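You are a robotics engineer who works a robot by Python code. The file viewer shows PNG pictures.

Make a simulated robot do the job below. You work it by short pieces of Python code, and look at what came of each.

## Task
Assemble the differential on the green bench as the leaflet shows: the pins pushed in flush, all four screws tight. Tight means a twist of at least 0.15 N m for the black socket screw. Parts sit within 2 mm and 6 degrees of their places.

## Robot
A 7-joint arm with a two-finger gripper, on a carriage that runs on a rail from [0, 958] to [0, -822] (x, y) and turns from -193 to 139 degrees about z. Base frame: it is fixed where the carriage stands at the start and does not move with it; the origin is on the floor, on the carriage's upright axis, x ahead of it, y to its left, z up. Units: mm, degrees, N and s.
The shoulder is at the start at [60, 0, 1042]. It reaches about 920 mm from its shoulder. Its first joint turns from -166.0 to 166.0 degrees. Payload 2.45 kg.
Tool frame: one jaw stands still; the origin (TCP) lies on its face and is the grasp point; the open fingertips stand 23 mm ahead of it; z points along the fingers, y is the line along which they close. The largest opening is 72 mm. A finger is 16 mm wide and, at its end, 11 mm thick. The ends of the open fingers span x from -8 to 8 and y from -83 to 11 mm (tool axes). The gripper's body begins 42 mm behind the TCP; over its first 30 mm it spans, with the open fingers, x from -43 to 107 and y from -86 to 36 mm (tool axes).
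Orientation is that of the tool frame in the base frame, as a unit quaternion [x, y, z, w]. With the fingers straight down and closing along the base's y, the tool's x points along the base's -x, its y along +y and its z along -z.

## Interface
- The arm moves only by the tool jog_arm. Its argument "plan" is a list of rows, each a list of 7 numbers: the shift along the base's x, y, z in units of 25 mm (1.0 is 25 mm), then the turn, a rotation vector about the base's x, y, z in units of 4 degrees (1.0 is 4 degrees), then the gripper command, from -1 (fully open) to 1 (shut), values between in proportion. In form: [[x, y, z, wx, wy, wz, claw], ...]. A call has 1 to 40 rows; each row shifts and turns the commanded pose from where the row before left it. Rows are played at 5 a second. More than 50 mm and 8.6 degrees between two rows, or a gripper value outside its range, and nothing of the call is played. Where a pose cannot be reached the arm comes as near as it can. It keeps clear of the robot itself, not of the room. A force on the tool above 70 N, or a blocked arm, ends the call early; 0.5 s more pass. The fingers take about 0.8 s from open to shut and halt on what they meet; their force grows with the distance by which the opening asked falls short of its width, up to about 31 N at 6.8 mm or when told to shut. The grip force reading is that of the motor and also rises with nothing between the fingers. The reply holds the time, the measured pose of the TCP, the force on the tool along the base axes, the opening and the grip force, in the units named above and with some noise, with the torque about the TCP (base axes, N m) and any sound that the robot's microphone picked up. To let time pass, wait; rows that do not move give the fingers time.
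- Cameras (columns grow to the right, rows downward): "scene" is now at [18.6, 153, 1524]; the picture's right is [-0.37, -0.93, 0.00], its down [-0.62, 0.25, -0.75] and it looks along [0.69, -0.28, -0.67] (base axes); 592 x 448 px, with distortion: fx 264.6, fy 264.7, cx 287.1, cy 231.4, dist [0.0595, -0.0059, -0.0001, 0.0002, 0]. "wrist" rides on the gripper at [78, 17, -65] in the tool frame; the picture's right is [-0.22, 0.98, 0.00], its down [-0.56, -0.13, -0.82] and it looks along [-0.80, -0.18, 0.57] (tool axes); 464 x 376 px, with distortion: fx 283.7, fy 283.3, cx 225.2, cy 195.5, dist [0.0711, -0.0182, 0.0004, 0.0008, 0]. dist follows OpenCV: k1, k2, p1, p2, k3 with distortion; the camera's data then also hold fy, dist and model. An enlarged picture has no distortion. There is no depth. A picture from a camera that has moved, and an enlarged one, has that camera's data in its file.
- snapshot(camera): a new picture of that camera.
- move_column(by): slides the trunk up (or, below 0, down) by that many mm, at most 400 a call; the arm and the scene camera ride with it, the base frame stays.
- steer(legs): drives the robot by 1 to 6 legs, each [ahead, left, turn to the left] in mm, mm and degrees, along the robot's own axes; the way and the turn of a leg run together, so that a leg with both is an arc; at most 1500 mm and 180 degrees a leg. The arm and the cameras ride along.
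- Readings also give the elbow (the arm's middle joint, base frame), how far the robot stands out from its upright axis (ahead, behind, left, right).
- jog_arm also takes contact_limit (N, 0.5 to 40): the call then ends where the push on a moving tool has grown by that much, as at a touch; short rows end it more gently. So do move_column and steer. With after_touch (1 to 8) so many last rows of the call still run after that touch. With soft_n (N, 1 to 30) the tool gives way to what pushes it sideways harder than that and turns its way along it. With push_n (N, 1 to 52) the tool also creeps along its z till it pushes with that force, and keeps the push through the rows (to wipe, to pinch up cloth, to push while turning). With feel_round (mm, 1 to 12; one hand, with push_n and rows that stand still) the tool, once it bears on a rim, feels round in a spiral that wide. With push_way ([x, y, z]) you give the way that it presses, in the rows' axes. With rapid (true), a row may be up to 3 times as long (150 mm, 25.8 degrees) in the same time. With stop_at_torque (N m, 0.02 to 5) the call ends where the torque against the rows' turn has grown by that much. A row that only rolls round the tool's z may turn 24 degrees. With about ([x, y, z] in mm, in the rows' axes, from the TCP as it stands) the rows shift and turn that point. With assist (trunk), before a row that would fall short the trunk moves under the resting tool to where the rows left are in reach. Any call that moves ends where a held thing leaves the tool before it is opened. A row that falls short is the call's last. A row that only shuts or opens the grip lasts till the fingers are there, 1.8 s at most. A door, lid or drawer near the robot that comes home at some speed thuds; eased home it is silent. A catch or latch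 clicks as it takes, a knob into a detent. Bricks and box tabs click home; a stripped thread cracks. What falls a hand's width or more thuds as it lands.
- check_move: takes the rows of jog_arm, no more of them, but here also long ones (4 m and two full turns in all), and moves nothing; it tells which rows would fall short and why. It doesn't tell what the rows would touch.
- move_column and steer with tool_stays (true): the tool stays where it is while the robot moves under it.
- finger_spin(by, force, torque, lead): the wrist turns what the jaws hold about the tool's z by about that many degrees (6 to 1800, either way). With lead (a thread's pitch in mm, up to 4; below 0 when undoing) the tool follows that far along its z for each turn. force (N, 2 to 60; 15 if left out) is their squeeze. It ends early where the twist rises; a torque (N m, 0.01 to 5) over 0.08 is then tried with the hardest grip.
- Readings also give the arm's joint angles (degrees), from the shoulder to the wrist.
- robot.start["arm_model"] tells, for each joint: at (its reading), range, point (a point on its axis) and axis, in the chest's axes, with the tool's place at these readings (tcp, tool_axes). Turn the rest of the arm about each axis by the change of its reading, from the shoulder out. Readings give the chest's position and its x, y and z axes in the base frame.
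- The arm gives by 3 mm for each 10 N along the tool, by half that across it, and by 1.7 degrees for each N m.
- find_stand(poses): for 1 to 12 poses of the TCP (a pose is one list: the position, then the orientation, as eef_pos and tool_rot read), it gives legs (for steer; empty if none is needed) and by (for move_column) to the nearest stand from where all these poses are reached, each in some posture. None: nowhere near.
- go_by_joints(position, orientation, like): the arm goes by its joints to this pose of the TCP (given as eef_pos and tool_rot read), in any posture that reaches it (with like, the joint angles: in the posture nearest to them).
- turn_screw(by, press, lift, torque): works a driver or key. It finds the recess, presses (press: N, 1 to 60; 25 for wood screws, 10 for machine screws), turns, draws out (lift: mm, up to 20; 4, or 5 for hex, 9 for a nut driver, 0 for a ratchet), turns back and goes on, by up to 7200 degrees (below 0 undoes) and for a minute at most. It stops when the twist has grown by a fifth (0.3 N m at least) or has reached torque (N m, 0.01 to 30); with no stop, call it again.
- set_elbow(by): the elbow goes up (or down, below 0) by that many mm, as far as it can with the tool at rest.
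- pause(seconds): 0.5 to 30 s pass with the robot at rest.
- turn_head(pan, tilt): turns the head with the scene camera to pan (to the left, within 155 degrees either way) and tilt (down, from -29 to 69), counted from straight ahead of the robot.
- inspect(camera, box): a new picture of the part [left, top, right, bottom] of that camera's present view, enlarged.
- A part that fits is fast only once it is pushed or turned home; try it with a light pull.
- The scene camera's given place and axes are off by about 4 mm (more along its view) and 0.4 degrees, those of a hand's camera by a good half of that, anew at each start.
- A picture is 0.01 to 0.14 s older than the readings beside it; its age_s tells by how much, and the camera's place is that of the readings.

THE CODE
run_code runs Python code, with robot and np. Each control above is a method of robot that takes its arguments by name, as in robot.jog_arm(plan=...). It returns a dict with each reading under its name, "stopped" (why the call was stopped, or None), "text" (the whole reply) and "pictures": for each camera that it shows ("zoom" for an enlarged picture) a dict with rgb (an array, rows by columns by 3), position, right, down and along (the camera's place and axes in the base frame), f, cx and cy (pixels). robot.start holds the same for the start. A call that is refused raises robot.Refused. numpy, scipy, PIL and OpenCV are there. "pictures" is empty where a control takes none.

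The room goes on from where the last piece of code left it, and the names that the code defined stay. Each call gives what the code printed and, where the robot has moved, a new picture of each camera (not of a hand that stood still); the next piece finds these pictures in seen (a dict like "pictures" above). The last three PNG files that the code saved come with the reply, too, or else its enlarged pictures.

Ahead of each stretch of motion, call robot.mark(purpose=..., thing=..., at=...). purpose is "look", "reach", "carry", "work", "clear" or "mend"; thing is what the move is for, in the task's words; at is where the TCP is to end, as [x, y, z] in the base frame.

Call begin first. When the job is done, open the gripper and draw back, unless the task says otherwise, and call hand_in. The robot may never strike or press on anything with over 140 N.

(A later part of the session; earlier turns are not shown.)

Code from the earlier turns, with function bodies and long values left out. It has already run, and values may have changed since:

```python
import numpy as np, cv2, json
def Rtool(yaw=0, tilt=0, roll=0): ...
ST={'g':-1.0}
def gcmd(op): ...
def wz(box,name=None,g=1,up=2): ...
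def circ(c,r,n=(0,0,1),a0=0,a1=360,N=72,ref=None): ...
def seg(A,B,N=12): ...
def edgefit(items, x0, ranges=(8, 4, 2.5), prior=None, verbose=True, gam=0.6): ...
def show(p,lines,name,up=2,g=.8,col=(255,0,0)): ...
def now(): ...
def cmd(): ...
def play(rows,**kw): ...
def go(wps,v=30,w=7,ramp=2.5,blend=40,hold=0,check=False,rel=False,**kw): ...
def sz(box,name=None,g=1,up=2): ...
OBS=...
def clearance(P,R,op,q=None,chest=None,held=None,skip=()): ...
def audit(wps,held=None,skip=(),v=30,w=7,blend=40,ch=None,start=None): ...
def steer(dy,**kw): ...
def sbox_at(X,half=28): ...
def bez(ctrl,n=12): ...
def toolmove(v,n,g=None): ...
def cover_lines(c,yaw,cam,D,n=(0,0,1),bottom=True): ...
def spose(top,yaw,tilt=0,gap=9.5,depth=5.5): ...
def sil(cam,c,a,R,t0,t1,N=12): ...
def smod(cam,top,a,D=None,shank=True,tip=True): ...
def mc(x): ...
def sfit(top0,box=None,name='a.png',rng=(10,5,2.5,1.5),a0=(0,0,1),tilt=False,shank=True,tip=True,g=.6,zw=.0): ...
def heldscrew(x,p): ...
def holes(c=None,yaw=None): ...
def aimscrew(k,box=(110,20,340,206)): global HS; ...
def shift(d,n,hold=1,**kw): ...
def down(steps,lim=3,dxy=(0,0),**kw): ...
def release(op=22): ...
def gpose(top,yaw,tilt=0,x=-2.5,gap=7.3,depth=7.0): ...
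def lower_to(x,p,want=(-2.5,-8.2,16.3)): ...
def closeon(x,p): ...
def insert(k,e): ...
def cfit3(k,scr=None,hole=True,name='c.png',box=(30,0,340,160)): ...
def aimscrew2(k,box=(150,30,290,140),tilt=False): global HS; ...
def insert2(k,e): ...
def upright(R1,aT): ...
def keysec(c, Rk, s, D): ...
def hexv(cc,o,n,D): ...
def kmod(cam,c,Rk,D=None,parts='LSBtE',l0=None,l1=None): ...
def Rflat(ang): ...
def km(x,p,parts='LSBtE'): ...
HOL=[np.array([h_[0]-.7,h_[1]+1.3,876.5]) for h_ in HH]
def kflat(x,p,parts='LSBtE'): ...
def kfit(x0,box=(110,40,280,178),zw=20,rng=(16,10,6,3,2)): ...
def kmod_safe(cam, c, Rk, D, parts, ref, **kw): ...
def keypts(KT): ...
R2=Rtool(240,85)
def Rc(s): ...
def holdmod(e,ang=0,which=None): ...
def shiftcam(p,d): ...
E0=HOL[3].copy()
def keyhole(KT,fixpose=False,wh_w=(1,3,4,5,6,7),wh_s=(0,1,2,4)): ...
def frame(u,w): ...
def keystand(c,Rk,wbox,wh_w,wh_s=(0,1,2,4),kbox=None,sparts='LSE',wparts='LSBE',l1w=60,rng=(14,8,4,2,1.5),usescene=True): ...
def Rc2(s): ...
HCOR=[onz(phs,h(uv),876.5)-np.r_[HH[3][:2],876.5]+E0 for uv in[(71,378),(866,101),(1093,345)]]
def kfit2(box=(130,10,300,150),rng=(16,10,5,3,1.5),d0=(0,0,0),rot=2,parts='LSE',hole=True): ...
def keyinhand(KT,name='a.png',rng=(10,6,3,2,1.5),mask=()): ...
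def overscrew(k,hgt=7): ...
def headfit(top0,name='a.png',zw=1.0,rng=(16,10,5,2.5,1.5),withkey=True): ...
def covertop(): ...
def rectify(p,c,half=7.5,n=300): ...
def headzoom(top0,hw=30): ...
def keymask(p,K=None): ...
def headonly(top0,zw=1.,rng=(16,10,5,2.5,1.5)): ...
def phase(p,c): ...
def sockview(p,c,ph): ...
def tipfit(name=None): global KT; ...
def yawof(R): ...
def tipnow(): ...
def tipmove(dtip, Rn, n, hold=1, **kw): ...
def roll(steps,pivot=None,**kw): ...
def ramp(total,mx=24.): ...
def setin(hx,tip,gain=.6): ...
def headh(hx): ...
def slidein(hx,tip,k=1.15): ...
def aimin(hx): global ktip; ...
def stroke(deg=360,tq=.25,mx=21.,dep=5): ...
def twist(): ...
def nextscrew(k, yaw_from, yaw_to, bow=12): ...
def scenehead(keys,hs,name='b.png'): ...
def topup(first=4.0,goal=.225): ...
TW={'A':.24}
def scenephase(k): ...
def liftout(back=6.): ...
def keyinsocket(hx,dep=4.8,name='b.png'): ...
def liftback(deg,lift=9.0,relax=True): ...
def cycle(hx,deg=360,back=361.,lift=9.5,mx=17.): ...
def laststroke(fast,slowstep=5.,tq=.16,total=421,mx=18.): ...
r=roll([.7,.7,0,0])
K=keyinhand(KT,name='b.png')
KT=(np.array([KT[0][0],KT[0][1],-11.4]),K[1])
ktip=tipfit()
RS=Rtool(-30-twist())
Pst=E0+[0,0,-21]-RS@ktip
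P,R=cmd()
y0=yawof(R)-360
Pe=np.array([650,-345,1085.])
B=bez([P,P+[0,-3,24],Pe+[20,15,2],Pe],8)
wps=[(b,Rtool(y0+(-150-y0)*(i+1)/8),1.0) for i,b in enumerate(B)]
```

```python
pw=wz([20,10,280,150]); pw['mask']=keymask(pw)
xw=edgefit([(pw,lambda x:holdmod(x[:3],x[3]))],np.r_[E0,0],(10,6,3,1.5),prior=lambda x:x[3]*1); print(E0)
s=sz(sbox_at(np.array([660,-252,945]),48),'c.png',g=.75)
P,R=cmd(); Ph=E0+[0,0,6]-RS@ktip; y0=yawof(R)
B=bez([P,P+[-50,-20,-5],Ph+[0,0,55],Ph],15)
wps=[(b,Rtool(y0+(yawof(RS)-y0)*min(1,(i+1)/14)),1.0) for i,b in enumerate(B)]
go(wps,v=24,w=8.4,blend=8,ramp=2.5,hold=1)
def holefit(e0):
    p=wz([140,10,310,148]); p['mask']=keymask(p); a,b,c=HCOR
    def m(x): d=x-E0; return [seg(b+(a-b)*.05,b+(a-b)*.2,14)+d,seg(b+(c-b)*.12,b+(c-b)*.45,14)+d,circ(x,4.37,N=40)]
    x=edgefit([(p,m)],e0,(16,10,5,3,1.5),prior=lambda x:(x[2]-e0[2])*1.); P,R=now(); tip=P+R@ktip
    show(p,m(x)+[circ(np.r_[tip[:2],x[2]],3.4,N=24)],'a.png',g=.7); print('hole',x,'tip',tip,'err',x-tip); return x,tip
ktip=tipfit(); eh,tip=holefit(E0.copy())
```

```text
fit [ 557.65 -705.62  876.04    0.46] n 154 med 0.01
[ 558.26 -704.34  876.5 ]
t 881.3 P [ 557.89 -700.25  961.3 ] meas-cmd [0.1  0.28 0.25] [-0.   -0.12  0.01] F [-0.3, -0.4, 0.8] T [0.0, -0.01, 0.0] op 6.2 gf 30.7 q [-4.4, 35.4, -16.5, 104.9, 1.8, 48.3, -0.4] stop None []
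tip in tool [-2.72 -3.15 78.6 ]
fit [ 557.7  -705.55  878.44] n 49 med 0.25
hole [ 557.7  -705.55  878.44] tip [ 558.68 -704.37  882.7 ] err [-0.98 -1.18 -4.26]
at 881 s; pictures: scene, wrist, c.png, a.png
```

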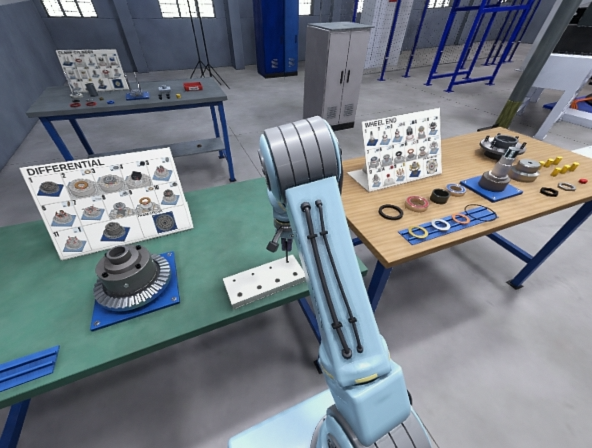

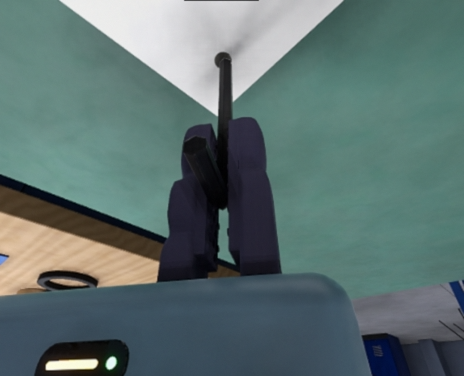

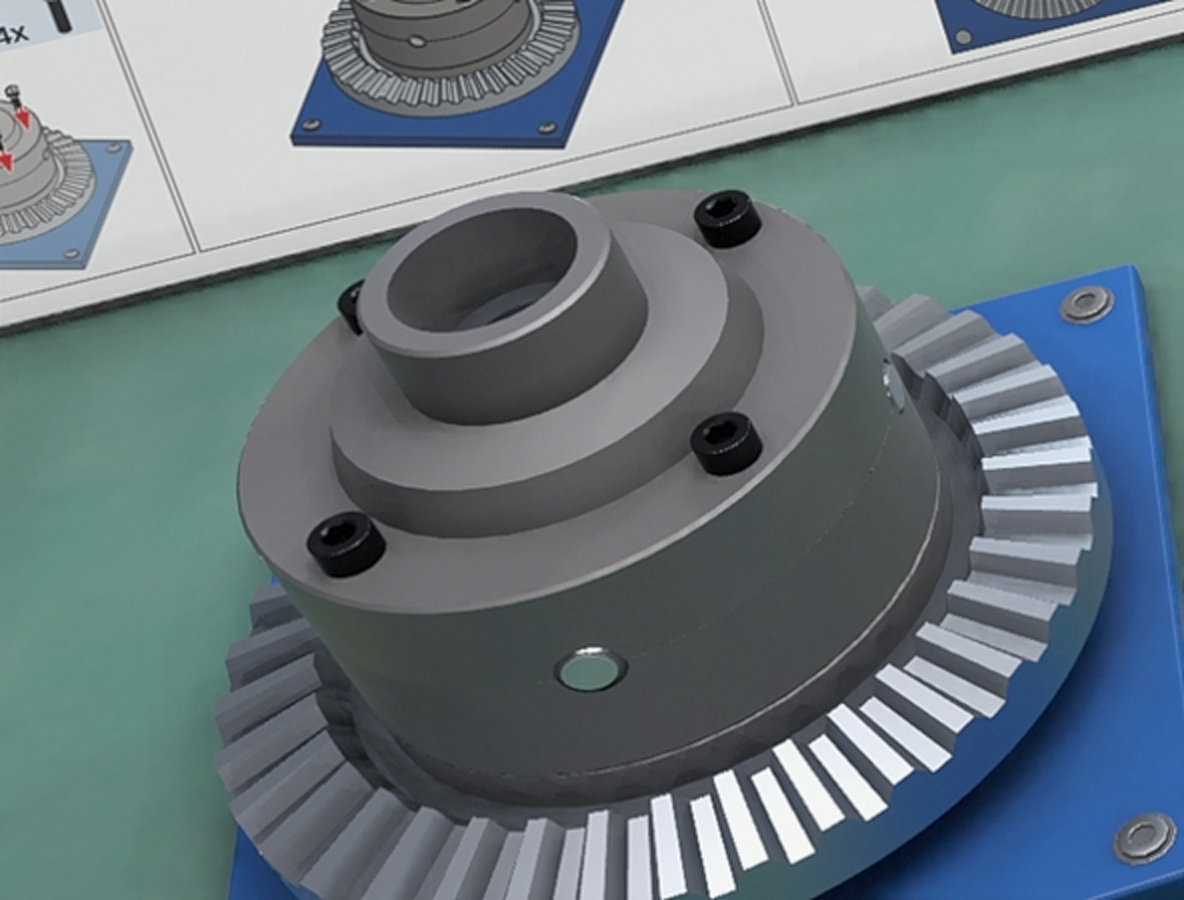

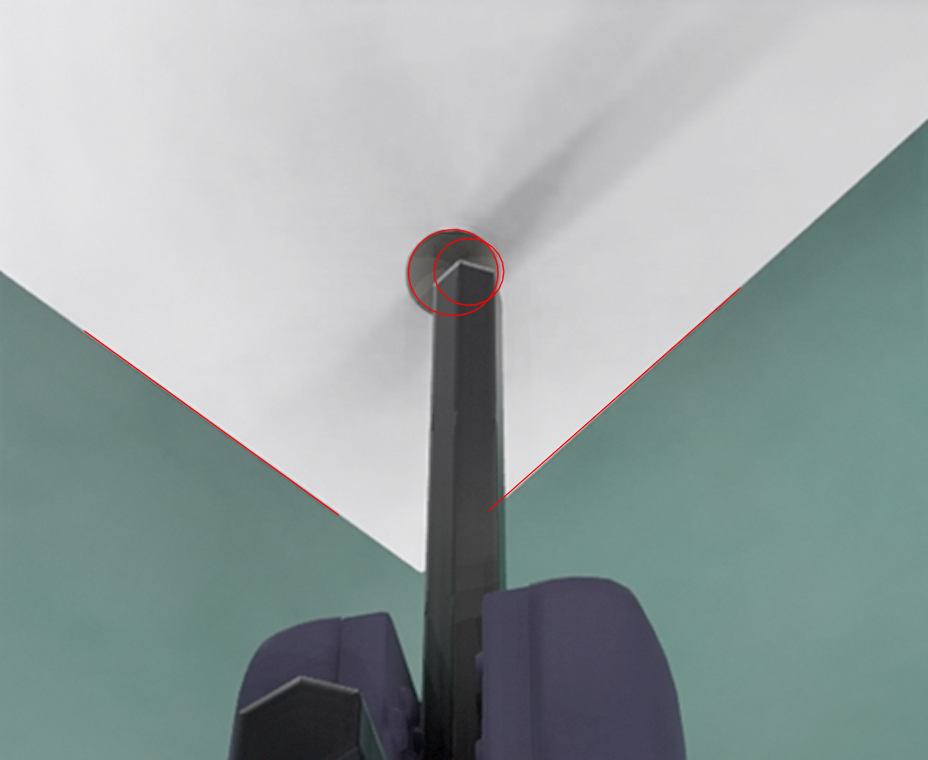

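```python
def holefit(e0,zw=4.):
    p=wz([140,10,310,148]); p['mask']=keymask(p); a,b,c=HCOR
    def m(x): d=x-E0; return [circ(x,4.37,N=40)]
    x=edgefit([(p,m)],e0,(16,10,5,3,1.5),prior=lambda x:(x[2]-e0[2])*zw); P,R=now(); tip=P+R@ktip
    show(p,m(x)+[circ(np.r_[tip[:2],x[2]],3.4,N=24)],'a.png',g=.7); print('hole',x,'tip',tip,'err',x-tip); return x,tip
shift([-.3,-1.1,-3.0],2)
eh,tip=holefit(np.array([558.3,-705.8,877.0]))
```

```text
t 881.9 P [ 556.92 -701.03  958.84] meas-cmd [-0.76  0.62  0.88] [ 0.05 -0.13 -0.17] F [0.3, -0.8, -0.2] T [0.0, -0.01, 0.0] op 6.2 gf 30.5 q [-4.1, 35.6, -16.4, 105.4, 2.2, 47.7, -0.5] stop None []
fit [ 559.79 -705.53  877.01] n 16 med 0.23
hole [ 559.79 -705.53  877.01] tip [ 557.74 -705.09  880.24] err [ 2.06 -0.44 -3.23]
at 882 s; pictures: scene, wrist, a.png
```

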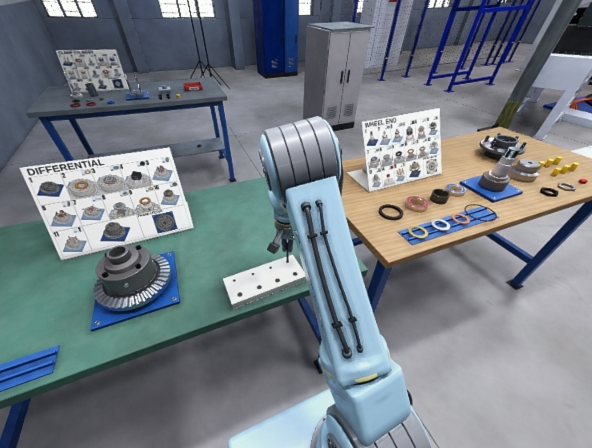

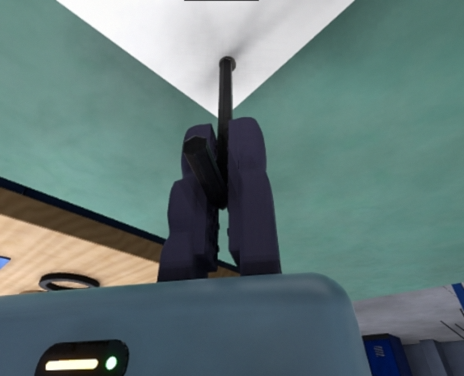

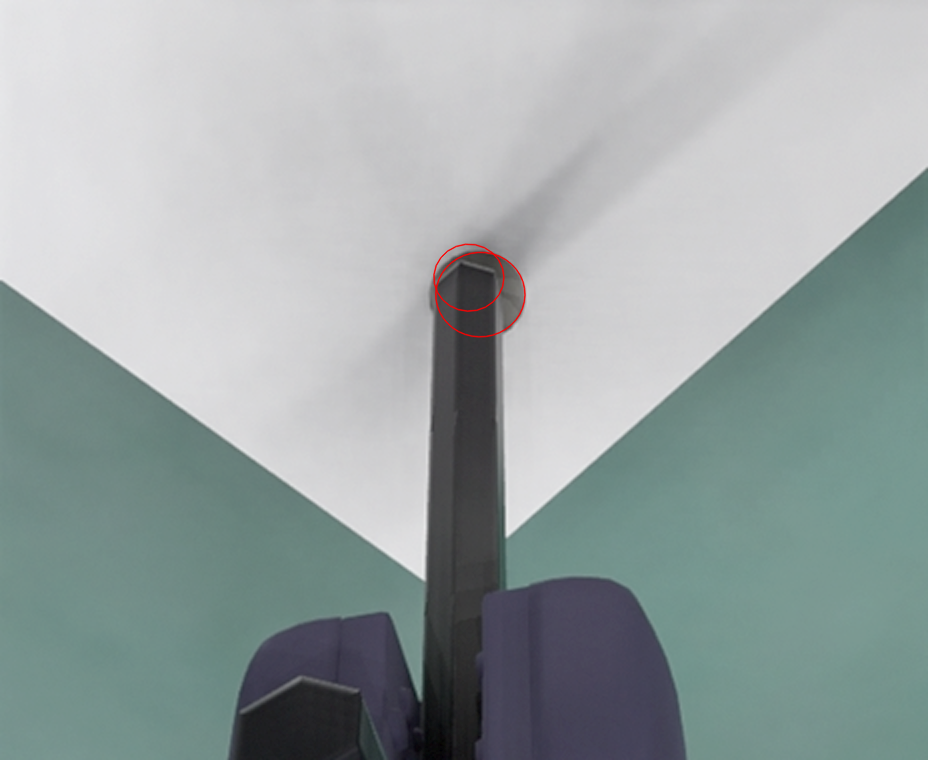

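```python
z0=now()[0][2]
rows=[[.65/25,-.05/25,-.3/25,0,0,0,1]]*2+[[0,0,-s_/25,0,0,0,1] for s_ in (1,1,1.2,1.5,2.5,3.5,3.5,3,2.5,2,1.5,1.2,1.2,1.2)]
play(rows,contact_limit=2.5); print('went',z0-now()[0][2])
p=wz([140,30,310,168],'a.png',g=.7)
```

```text
t 883.3 P [ 557.79 -702.89  957.13] meas-cmd [-0.93 -1.36 26.26] [ 0.02 -0.05 -0.15] F [0.1, -0.1, 1.1] T [-0.03, -0.02, 0.02] op 6.2 gf 29.9 q [-3.8, 35.9, -16.3, 105.1, 2.2, 47.6, -0.6] stop stopped in row 4: the force on the tool changed by as much as was asked; the commanded pose now lies on the row's line, as far along as the tool got []
went 1.713780611404104
at 883 s; pictures: scene, wrist, a.png
```

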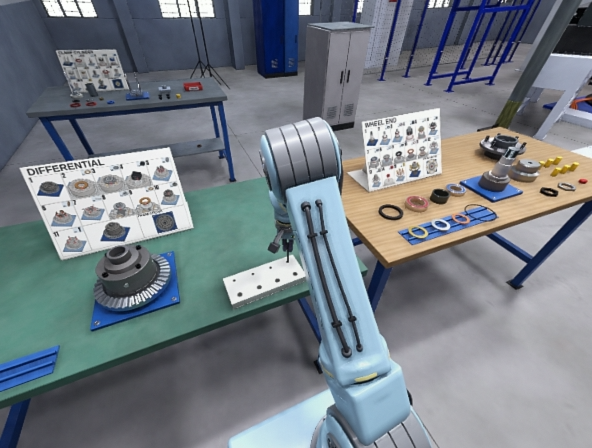

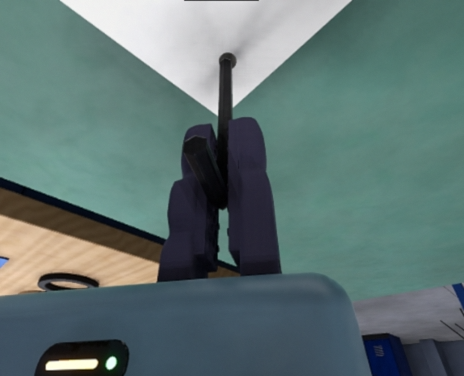

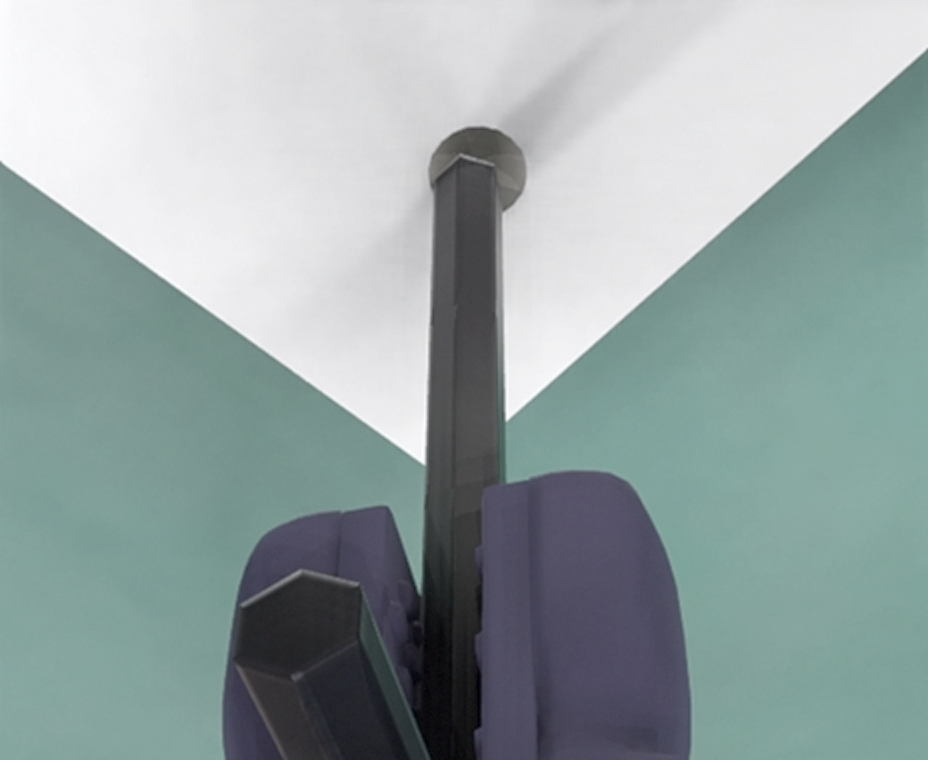

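```python
P,R=now(); tip=P+R@ktip
eh,tip=holefit(np.r_[557.8,-705.3,tip[2]-.1],zw=10); e=eh-tip
d=e[:2]*1.1; z0=P[2]
play([[d[0]/4/25,d[1]/4/25,0,0,0,0,1]]*4+[[0,0,0,0,0,0,1]]*2,push_n=2.5); print('went',z0-now()[0][2])
p=wz([140,30,310,168],'b.png',g=.7)
```

```text
fit [ 557.87 -704.92  878.43] n 23 med 0.3
hole [ 557.87 -704.92  878.43] tip [ 558.52 -706.98  878.53] err [-0.65  2.06 -0.09]
t 884.8 P [ 556.85 -699.82  952.11] meas-cmd [-0.22  0.81 -5.01] [-0.01 -0.13  0.01] F [-0.2, -0.1, -0.8] T [0.02, 0.01, 0.01] op 6.2 gf 30.4 q [-4.1, 36.3, -16.2, 105.5, 2.7, 46.7, -0.2] stop None ['mean force: [0.29, -0.78, -0.03]']
went 5.014655862903055
at 885 s; pictures: scene, wrist, a.png, b.png
```

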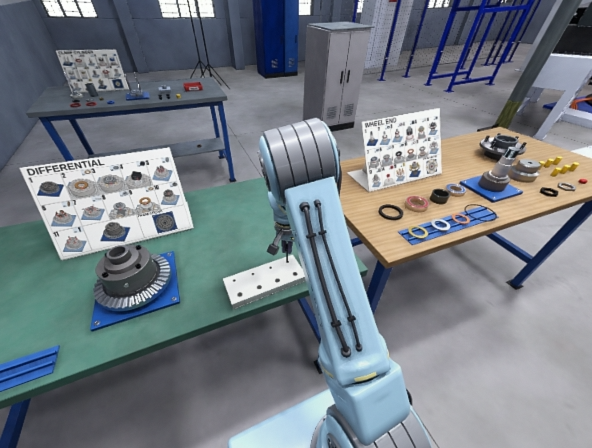

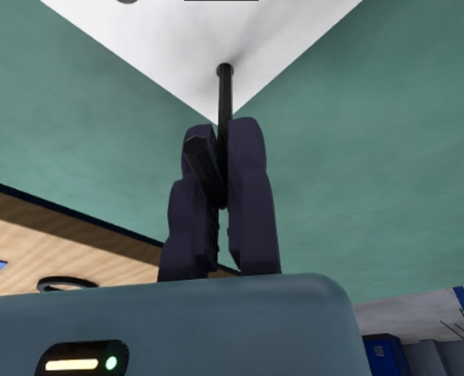

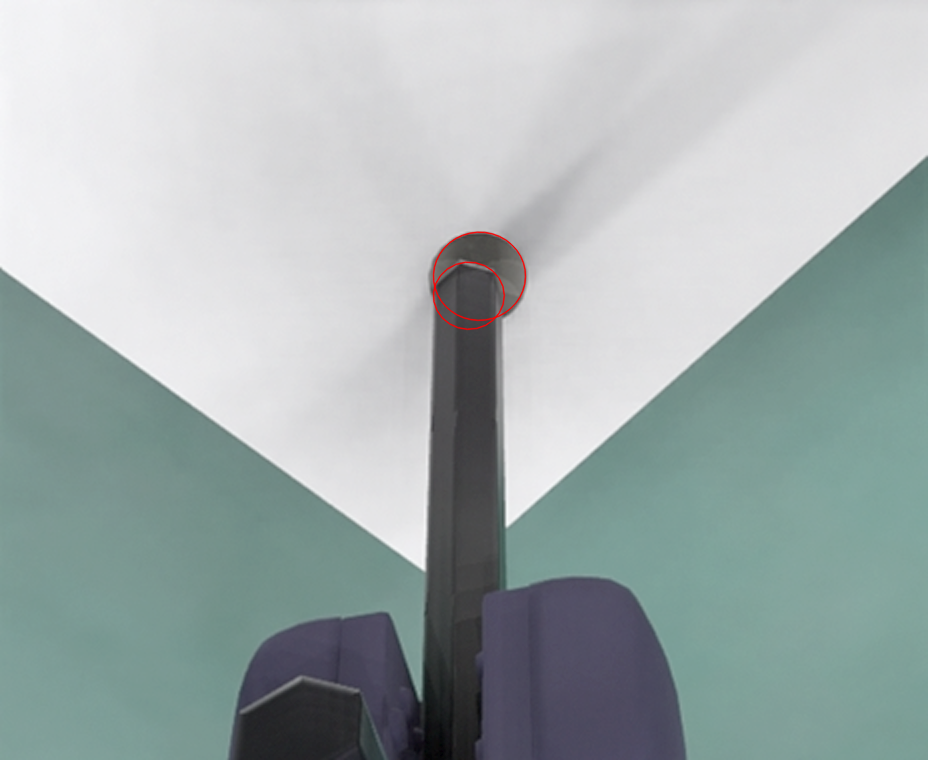

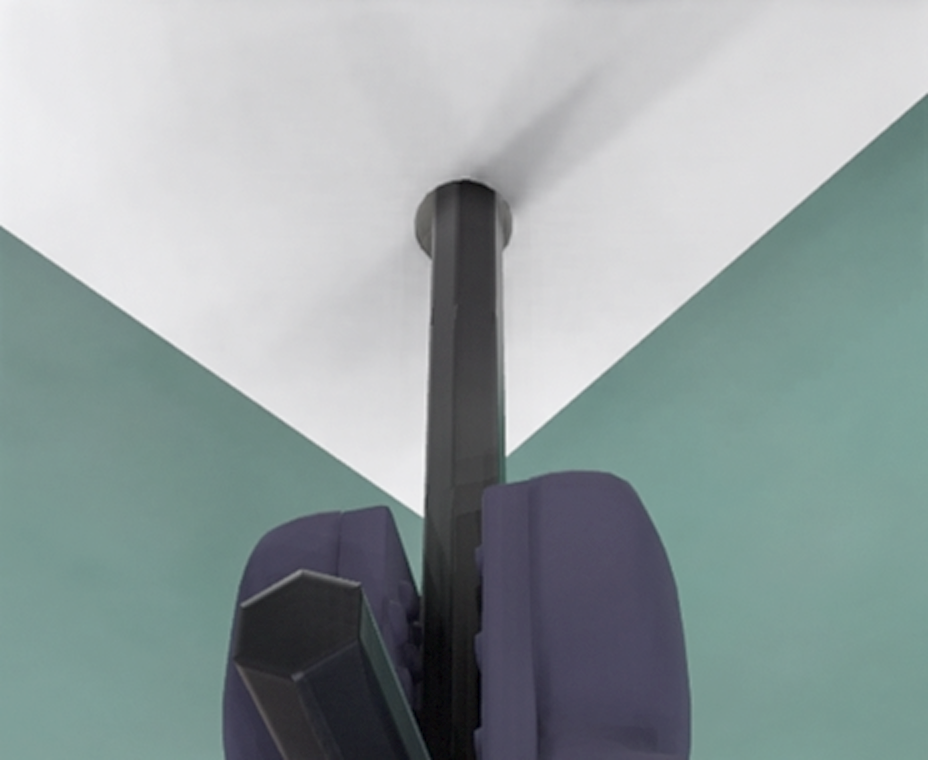

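```python
z0=now()[0][2]
down([2,3.5,3.5,3,2,1.5,1.2,1.2,1.2,1.2],lim=2.5); print('went',z0-now()[0][2])
if z0-now()[0][2]>14:
    P,R=cmd(); robot.mark(purpose='clear',thing='hex key',at=[float(a) for a in P+[0,0,52]])
    play([[0,0,0,0,0,0,gcmd(10)]]*2+toolmove([0,1.5,0],1,gcmd(15))+toolmove([0,2.5,0],1,gcmd(20))+toolmove([0,2,-2],1,gcmd(22))+toolmove([0,0,-6],1,gcmd(22))+toolmove([0,0,-33],3,gcmd(22))+toolmove([0,0,-7],1,gcmd(22)))
    s=sz(sbox_at(HOL[3]+[0,0,40],28),'b.png',g=.8)
    p=wz([130,10,300,150],'a.png',g=.7)
```

```text
t 887.5 P [ 556.2  -700.69  932.07] meas-cmd [-0.65 -0.87  0.26] [0.02 0.03 0.04] F [0.4, -0.8, 0.8] T [-0.04, -0.02, 0.0] op 6.2 gf 30.9 q [-3.6, 38.1, -15.4, 106.1, 4.3, 43.8, 0.0] stop stopped in row 10: the force on the tool changed by as much as was asked; the commanded pose now lies on the row's line, as far along as the tool got []
went 20.041797286908377
t 890.2 P [ 561.17 -694.92  980.04] meas-cmd [ 2.42  0.89 -0.05] [-0.09  0.01  0.01] F [-0.2, 0.9, -0.8] T [-0.01, -0.03, -0.02] op 22.0 gf 0.1 q [-5.3, 34.0, -17.0, 103.5, 0.0, 51.5, 0.1] stop None []
at 890 s; pictures: scene, wrist, b.png, a.png
```

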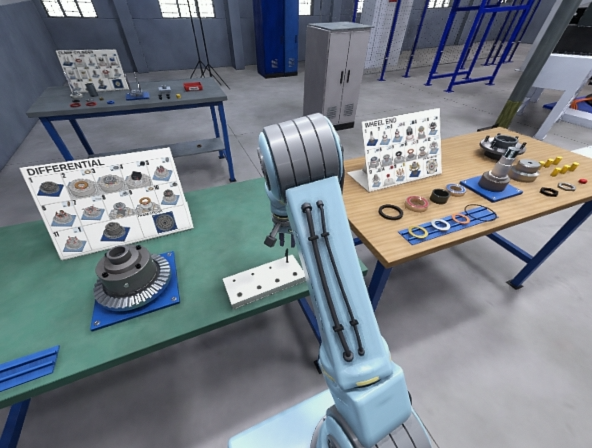

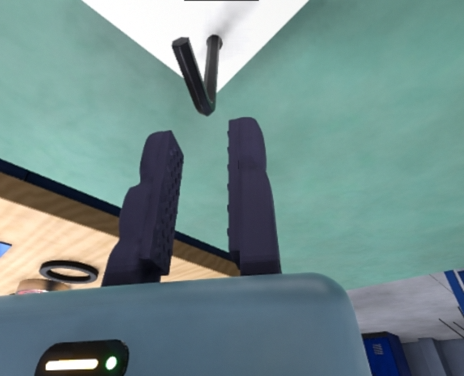

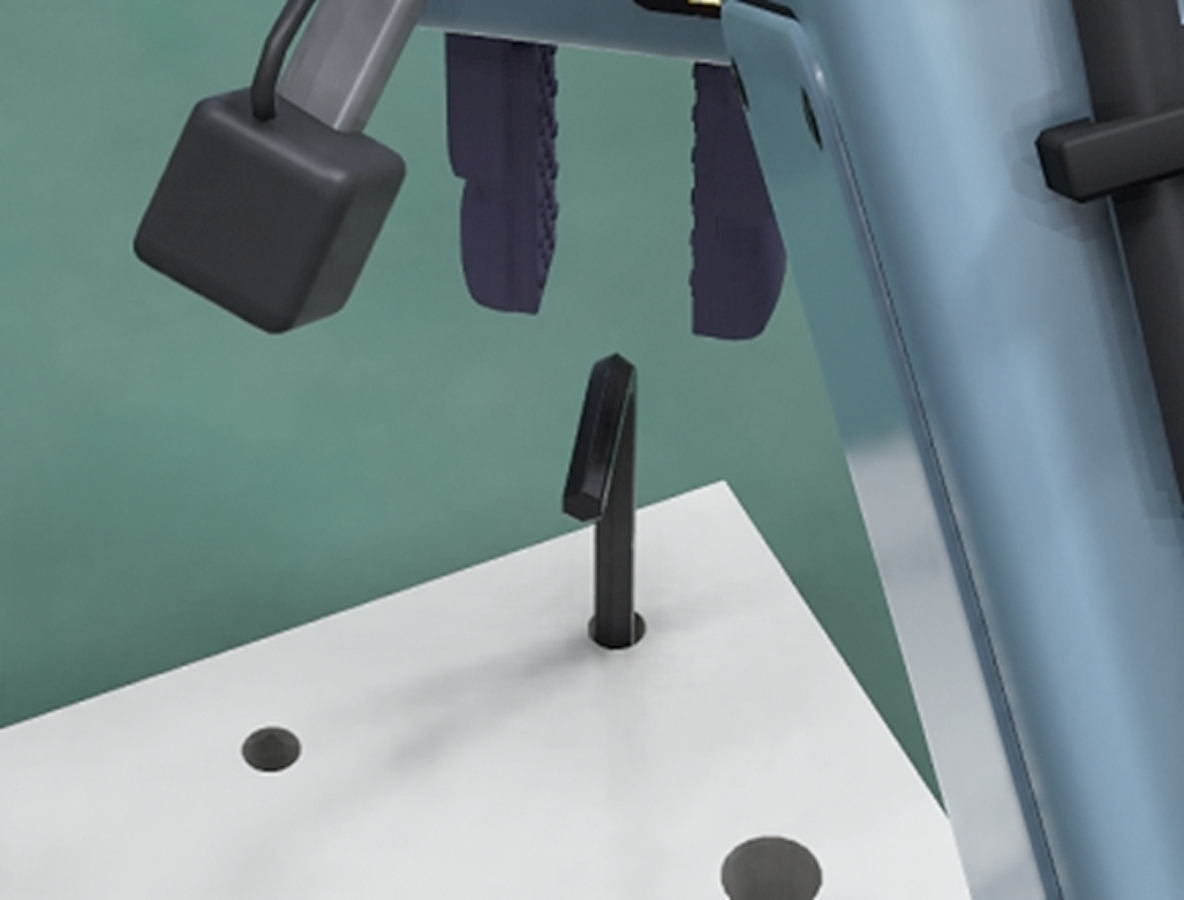

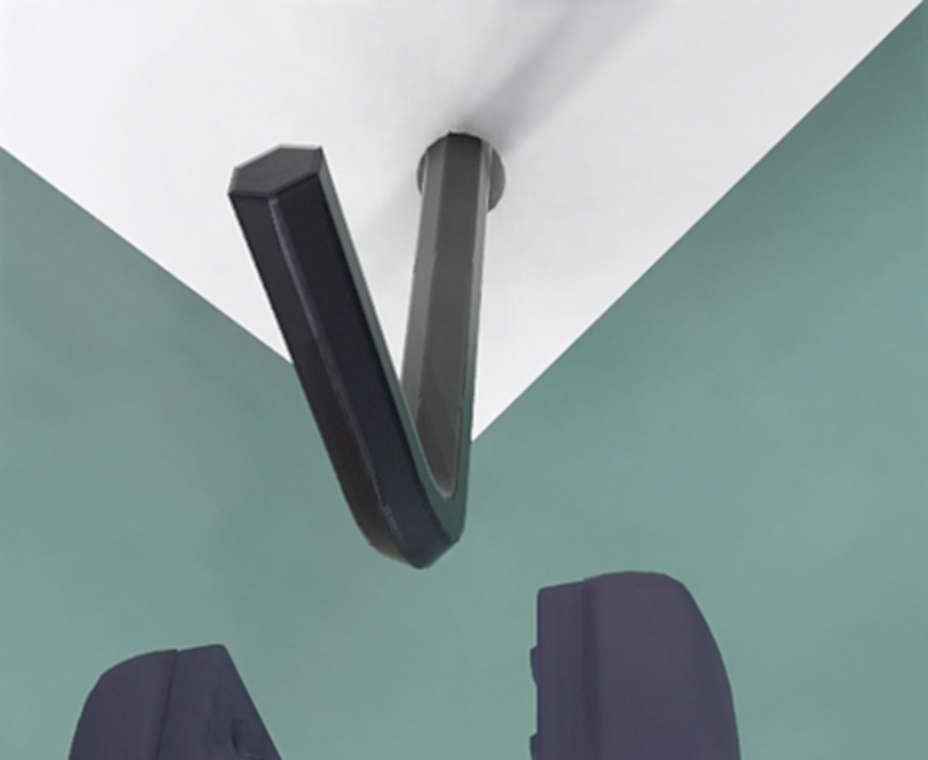

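```python
print(now(), cmd(), ST['g'])
s=robot.snapshot(camera='scene')['pictures']['scene']; w=robot.snapshot(camera='wrist')['pictures']['wrist']
from PIL import Image
Image.fromarray(s['rgb']).resize((1184,896),Image.LANCZOS).save('s.png')
Image.fromarray(w['rgb']).resize((928,752),Image.LANCZOS).save('w.png')
_=sz(sbox_at(HOL[3]+[0,0,45],40),'z.png')
```

```text
(array([ 561.17, -694.92,  980.04]), array([[-0.85,  0.53,  0.  ],
       [ 0.53,  0.85, -0.  ],
       [-0.  ,  0.  , -1.  ]])) (array([ 559.6 , -695.5 ,  980.08]), array([[-0.85,  0.53,  0.  ],
       [ 0.53,  0.85,  0.  ],
       [-0.  ,  0.  , -1.  ]])) 0.38888888888888884
at 890 s; pictures: s.png, w.png, z.png
```

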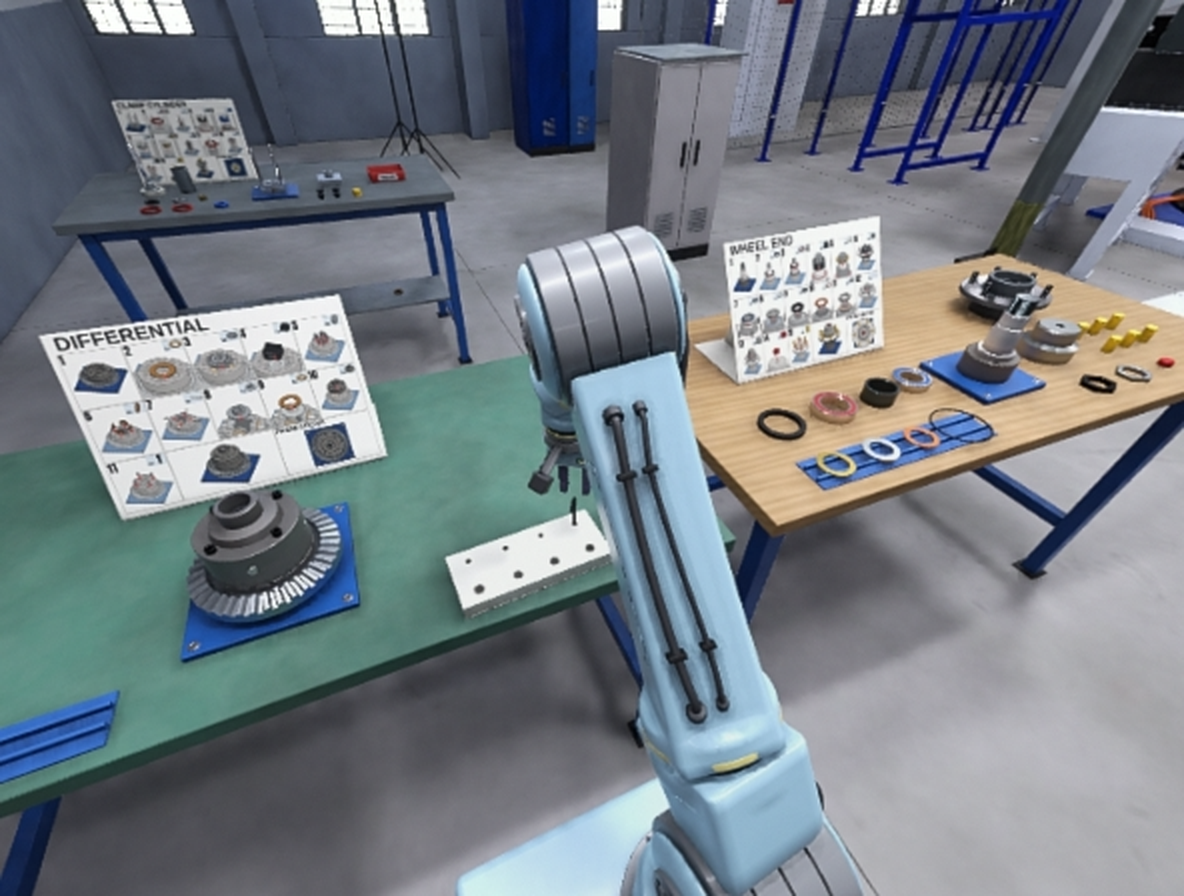

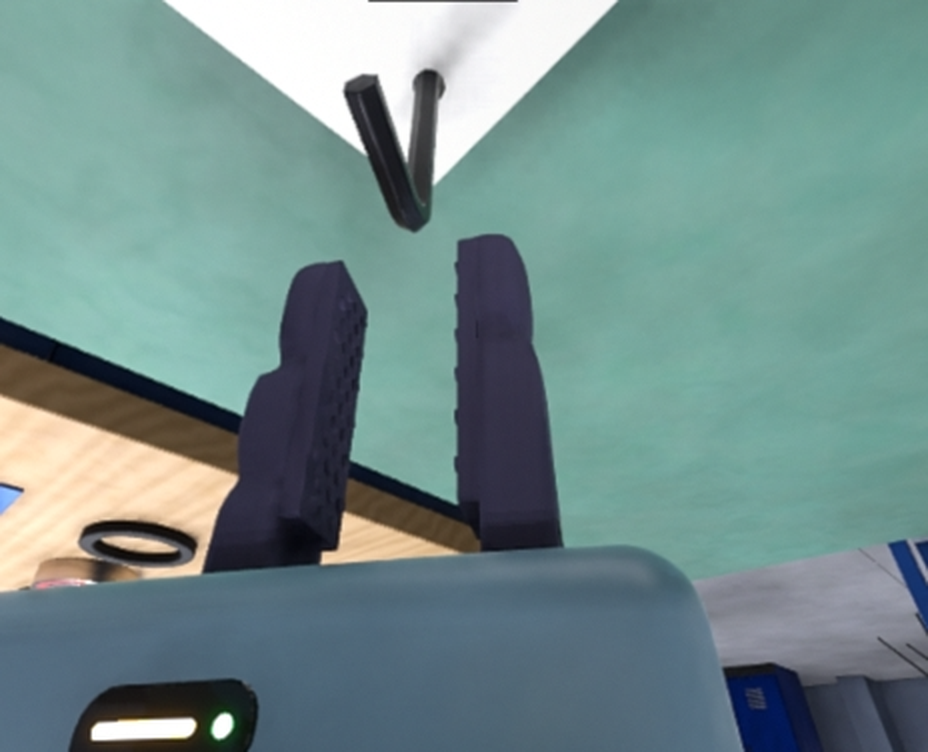

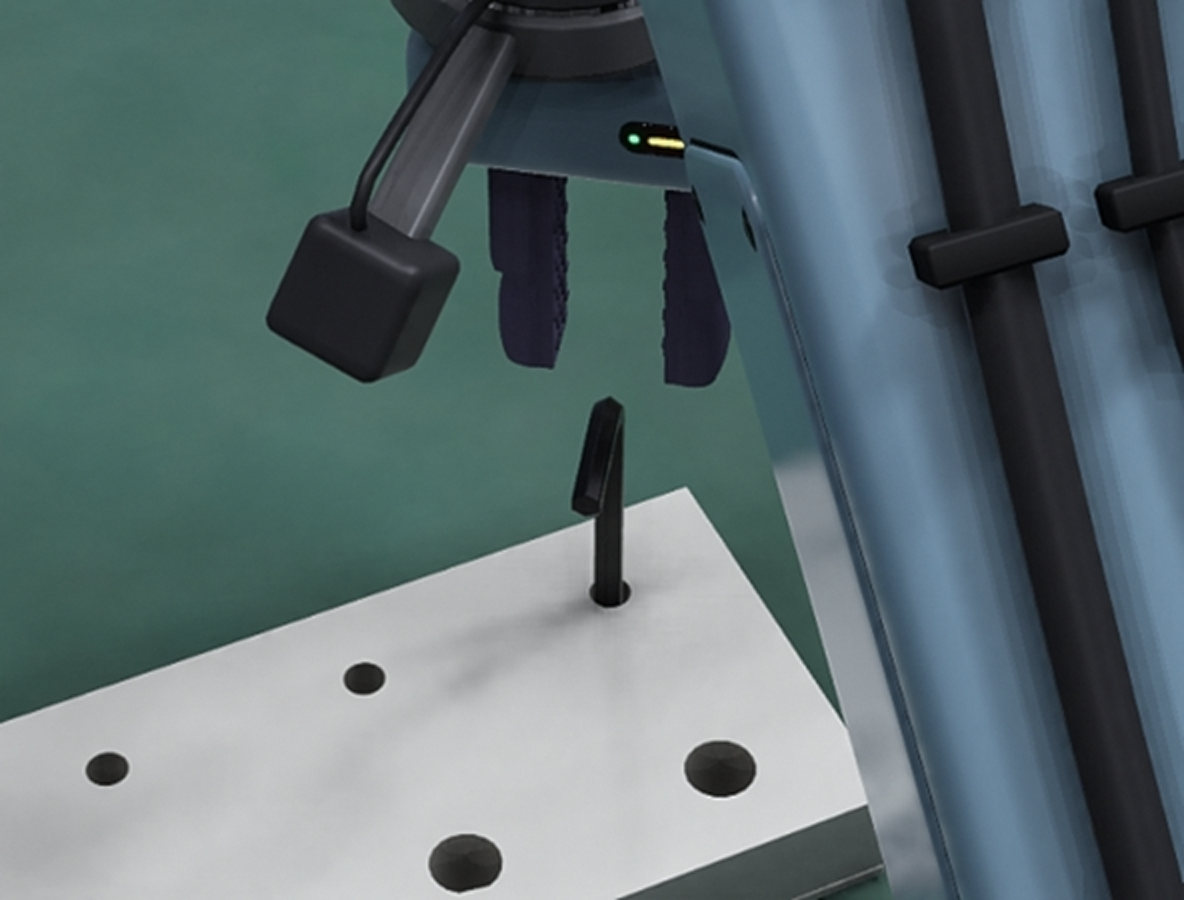

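```python
w0=np.array([-.866,.5,0]); up=np.array([0,0,1.])*np.cos(np.radians(5))+w0*np.sin(np.radians(5))
Rk=frame(-up,w0); c=E0+up*67
print(HOL)
try:
    c1,Rk1,off=keystand(c,Rk,[110,0,310,162],(1,3,4,5,6,7))
except Exception as e:
    import traceback; traceback.print_exc()
```

```text
[array([ 549.77, -525.31,  876.5 ]), array([ 552.59, -585.04,  876.5 ]), array([ 555.39, -644.68,  876.5 ]), array([ 558.26, -704.34,  876.5 ])]
fit [ 558.26 -704.34  876.5     0.  ] n 0 med nan
fit [ 559.85 -706.17] n 94 med 0.29
fit [ 1.8  -2.04  1.47  3.1   3.1  -1.09] n 196 med 0.28
hole [ 558.26 -704.34  876.5 ] corner [ 555.   -703.45  944.71] tip-hole [ -1.35   1.74 -21.77] u [ 0.02  0.01 -1.  ] w [-0.86  0.52 -0.01] in tool [  0.8  -10.53  35.32] [ -0.09  -8.86 125.3 ] [ 1.   -0.02  0.01]
at 890 s; pictures: a.png, b.png
```

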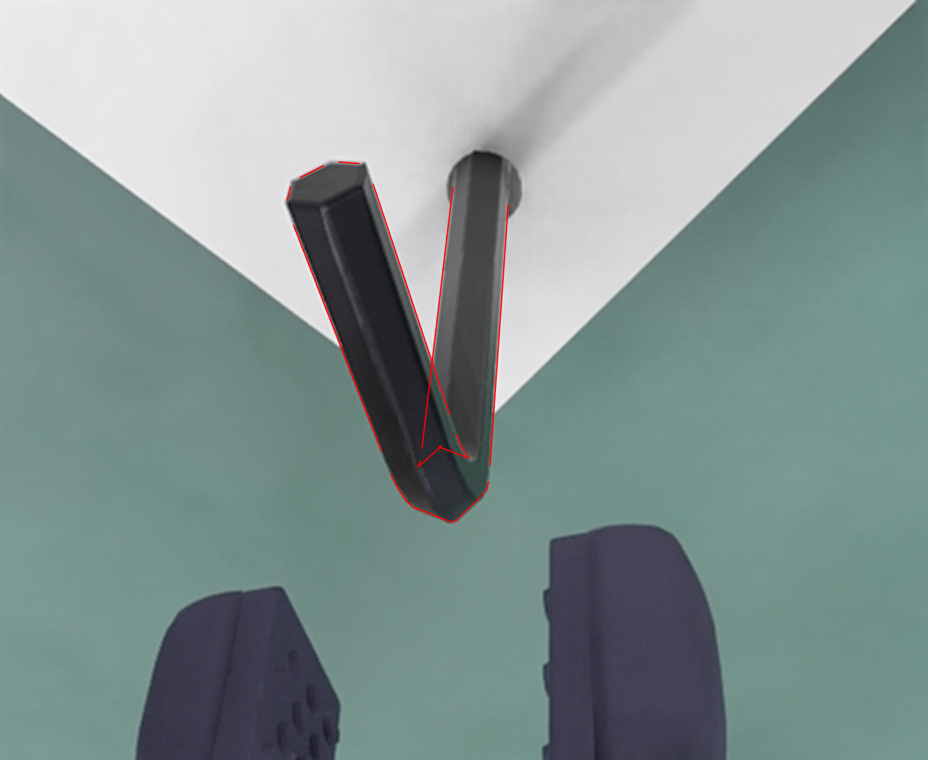

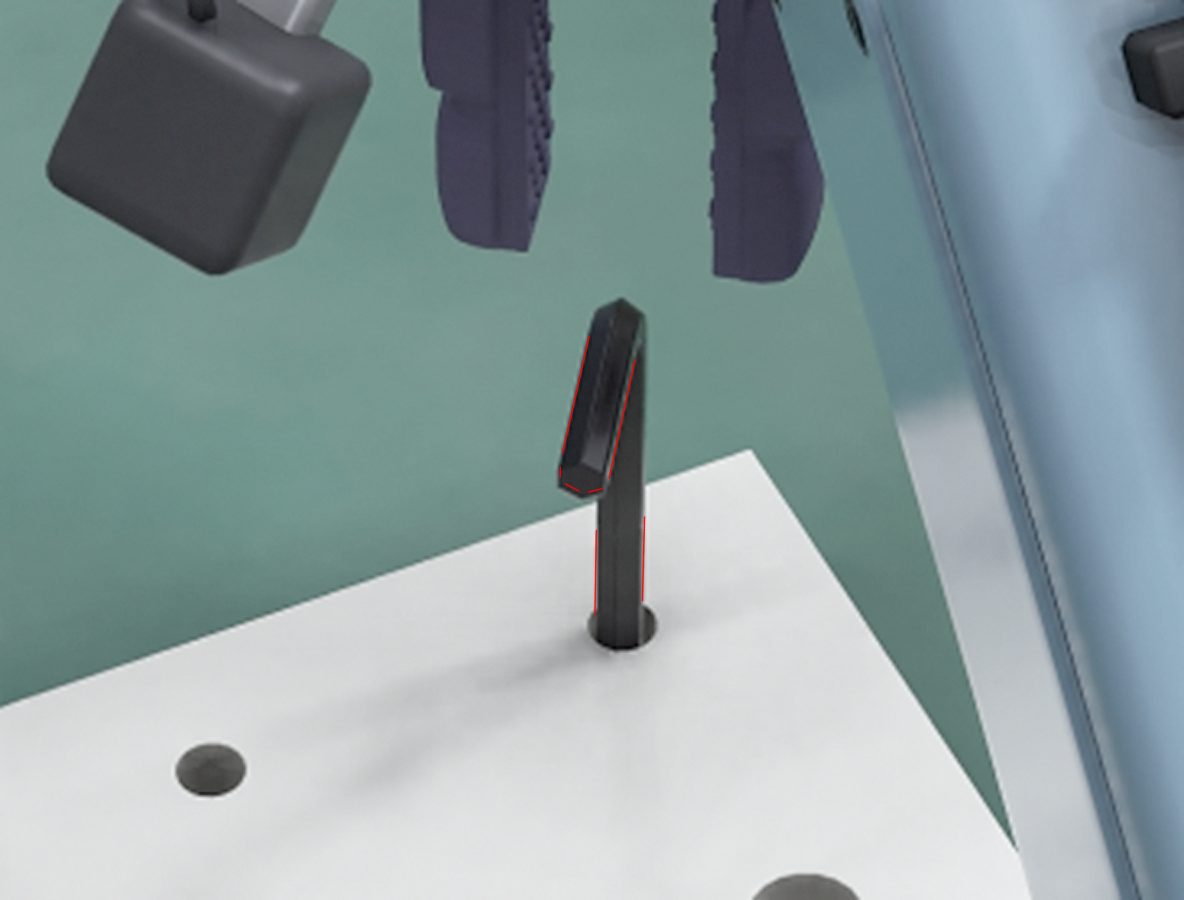

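```python
kp=np.vstack([seg(c1,c1+Rk1[:,0]*68,30),seg(c1,c1+Rk1[:,1]*32,16)])
OBS['key']=lambda X:np.linalg.norm(X[:,None,:]-kp[None],axis=2).min(1)-3.5
Ptop,_=cmd()
# level hover: key at tool y=-10, z=35
zt=R2[:,2]; yt=R2[:,1]
kg=c1+Rk1[:,0]*20.5
Plev=kg-R2@np.array([0,-10,35.]); print(Plev)
N=14
pts=bez([Ptop,Ptop+[-5,-22,42],Plev-zt*22+[0,0,55],Plev],N)
W=[(p,Rtool(328-88*s,85*s),gcmd(22)) for p,s in zip(pts,np.linspace(0,1,N+1)[1:])]
audit(W,v=25,w=7,blend=15)
```

```text
[ 546.66 -738.45  927.27]
20 rows; maxstep [2. 2. 0. 3. 5. 8. 5.] ikerr 0.0 minJ6 53.0 end [ 20.  57. -17. 110.  50. 123. -29.] 
 {'finger': ('key', 11.5, 19), 'body': ('holder', 33.0, 19), 'wrist': ('bench', 37.5, 19), 'arm': ('bench', 41.4, 19)}
every row is in reach
at 890 s; pictures: scene, wrist
```

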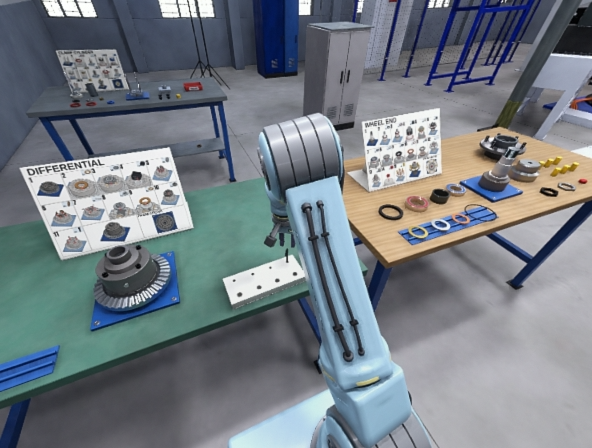

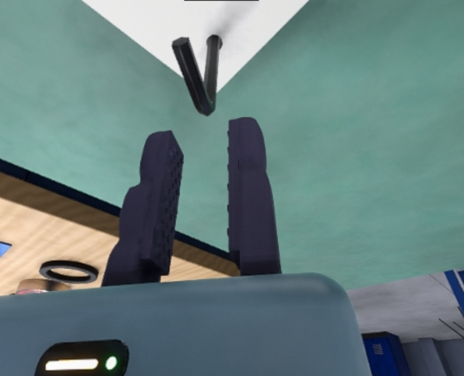

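```python
robot.mark(purpose='reach',thing='hex key',at=[float(a) for a in kg-R2@np.array([0,-3.6,19.5])])
go(W,v=25,w=7,blend=15,hold=1)
c2,Rk2,off=keystand(c1,Rk1,[50,30,290,226],(1,3,4,5,6,7))
```

```text
t 894.5 P [ 547.81 -738.93  926.47] meas-cmd [ 1.44 -0.59 -0.99] [ 0.19 -0.06  0.22] F [-0.1, -0.1, -0.5] T [-0.02, 0.02, 0.02] op 22.0 gf 0.0 q [32.4, 56.0, -1.3, 109.8, 52.8, 105.5, -19.0] stop None []
fit [ 558.08 -702.38  875.26    0.19] n 96 med 0.02
fit [ 559.91 -706.33] n 96 med 0.27
fit [-0.46  0.24  0.49 -0.67 -1.45 -0.27] n 196 med 0.27
hole [ 558.08 -702.38  875.26] corner [ 554.37 -701.26  943.96] tip-hole [  0.47   0.91 -21.2 ] u [ 0.05 -0.   -1.  ] w [-0.85  0.52 -0.04] in tool [ 20.43 -13.03  34.36] [-69.    -9.22  43.78] [-0.04 -1.    0.03]
at 894 s; pictures: scene, wrist, a.png, b.png
```

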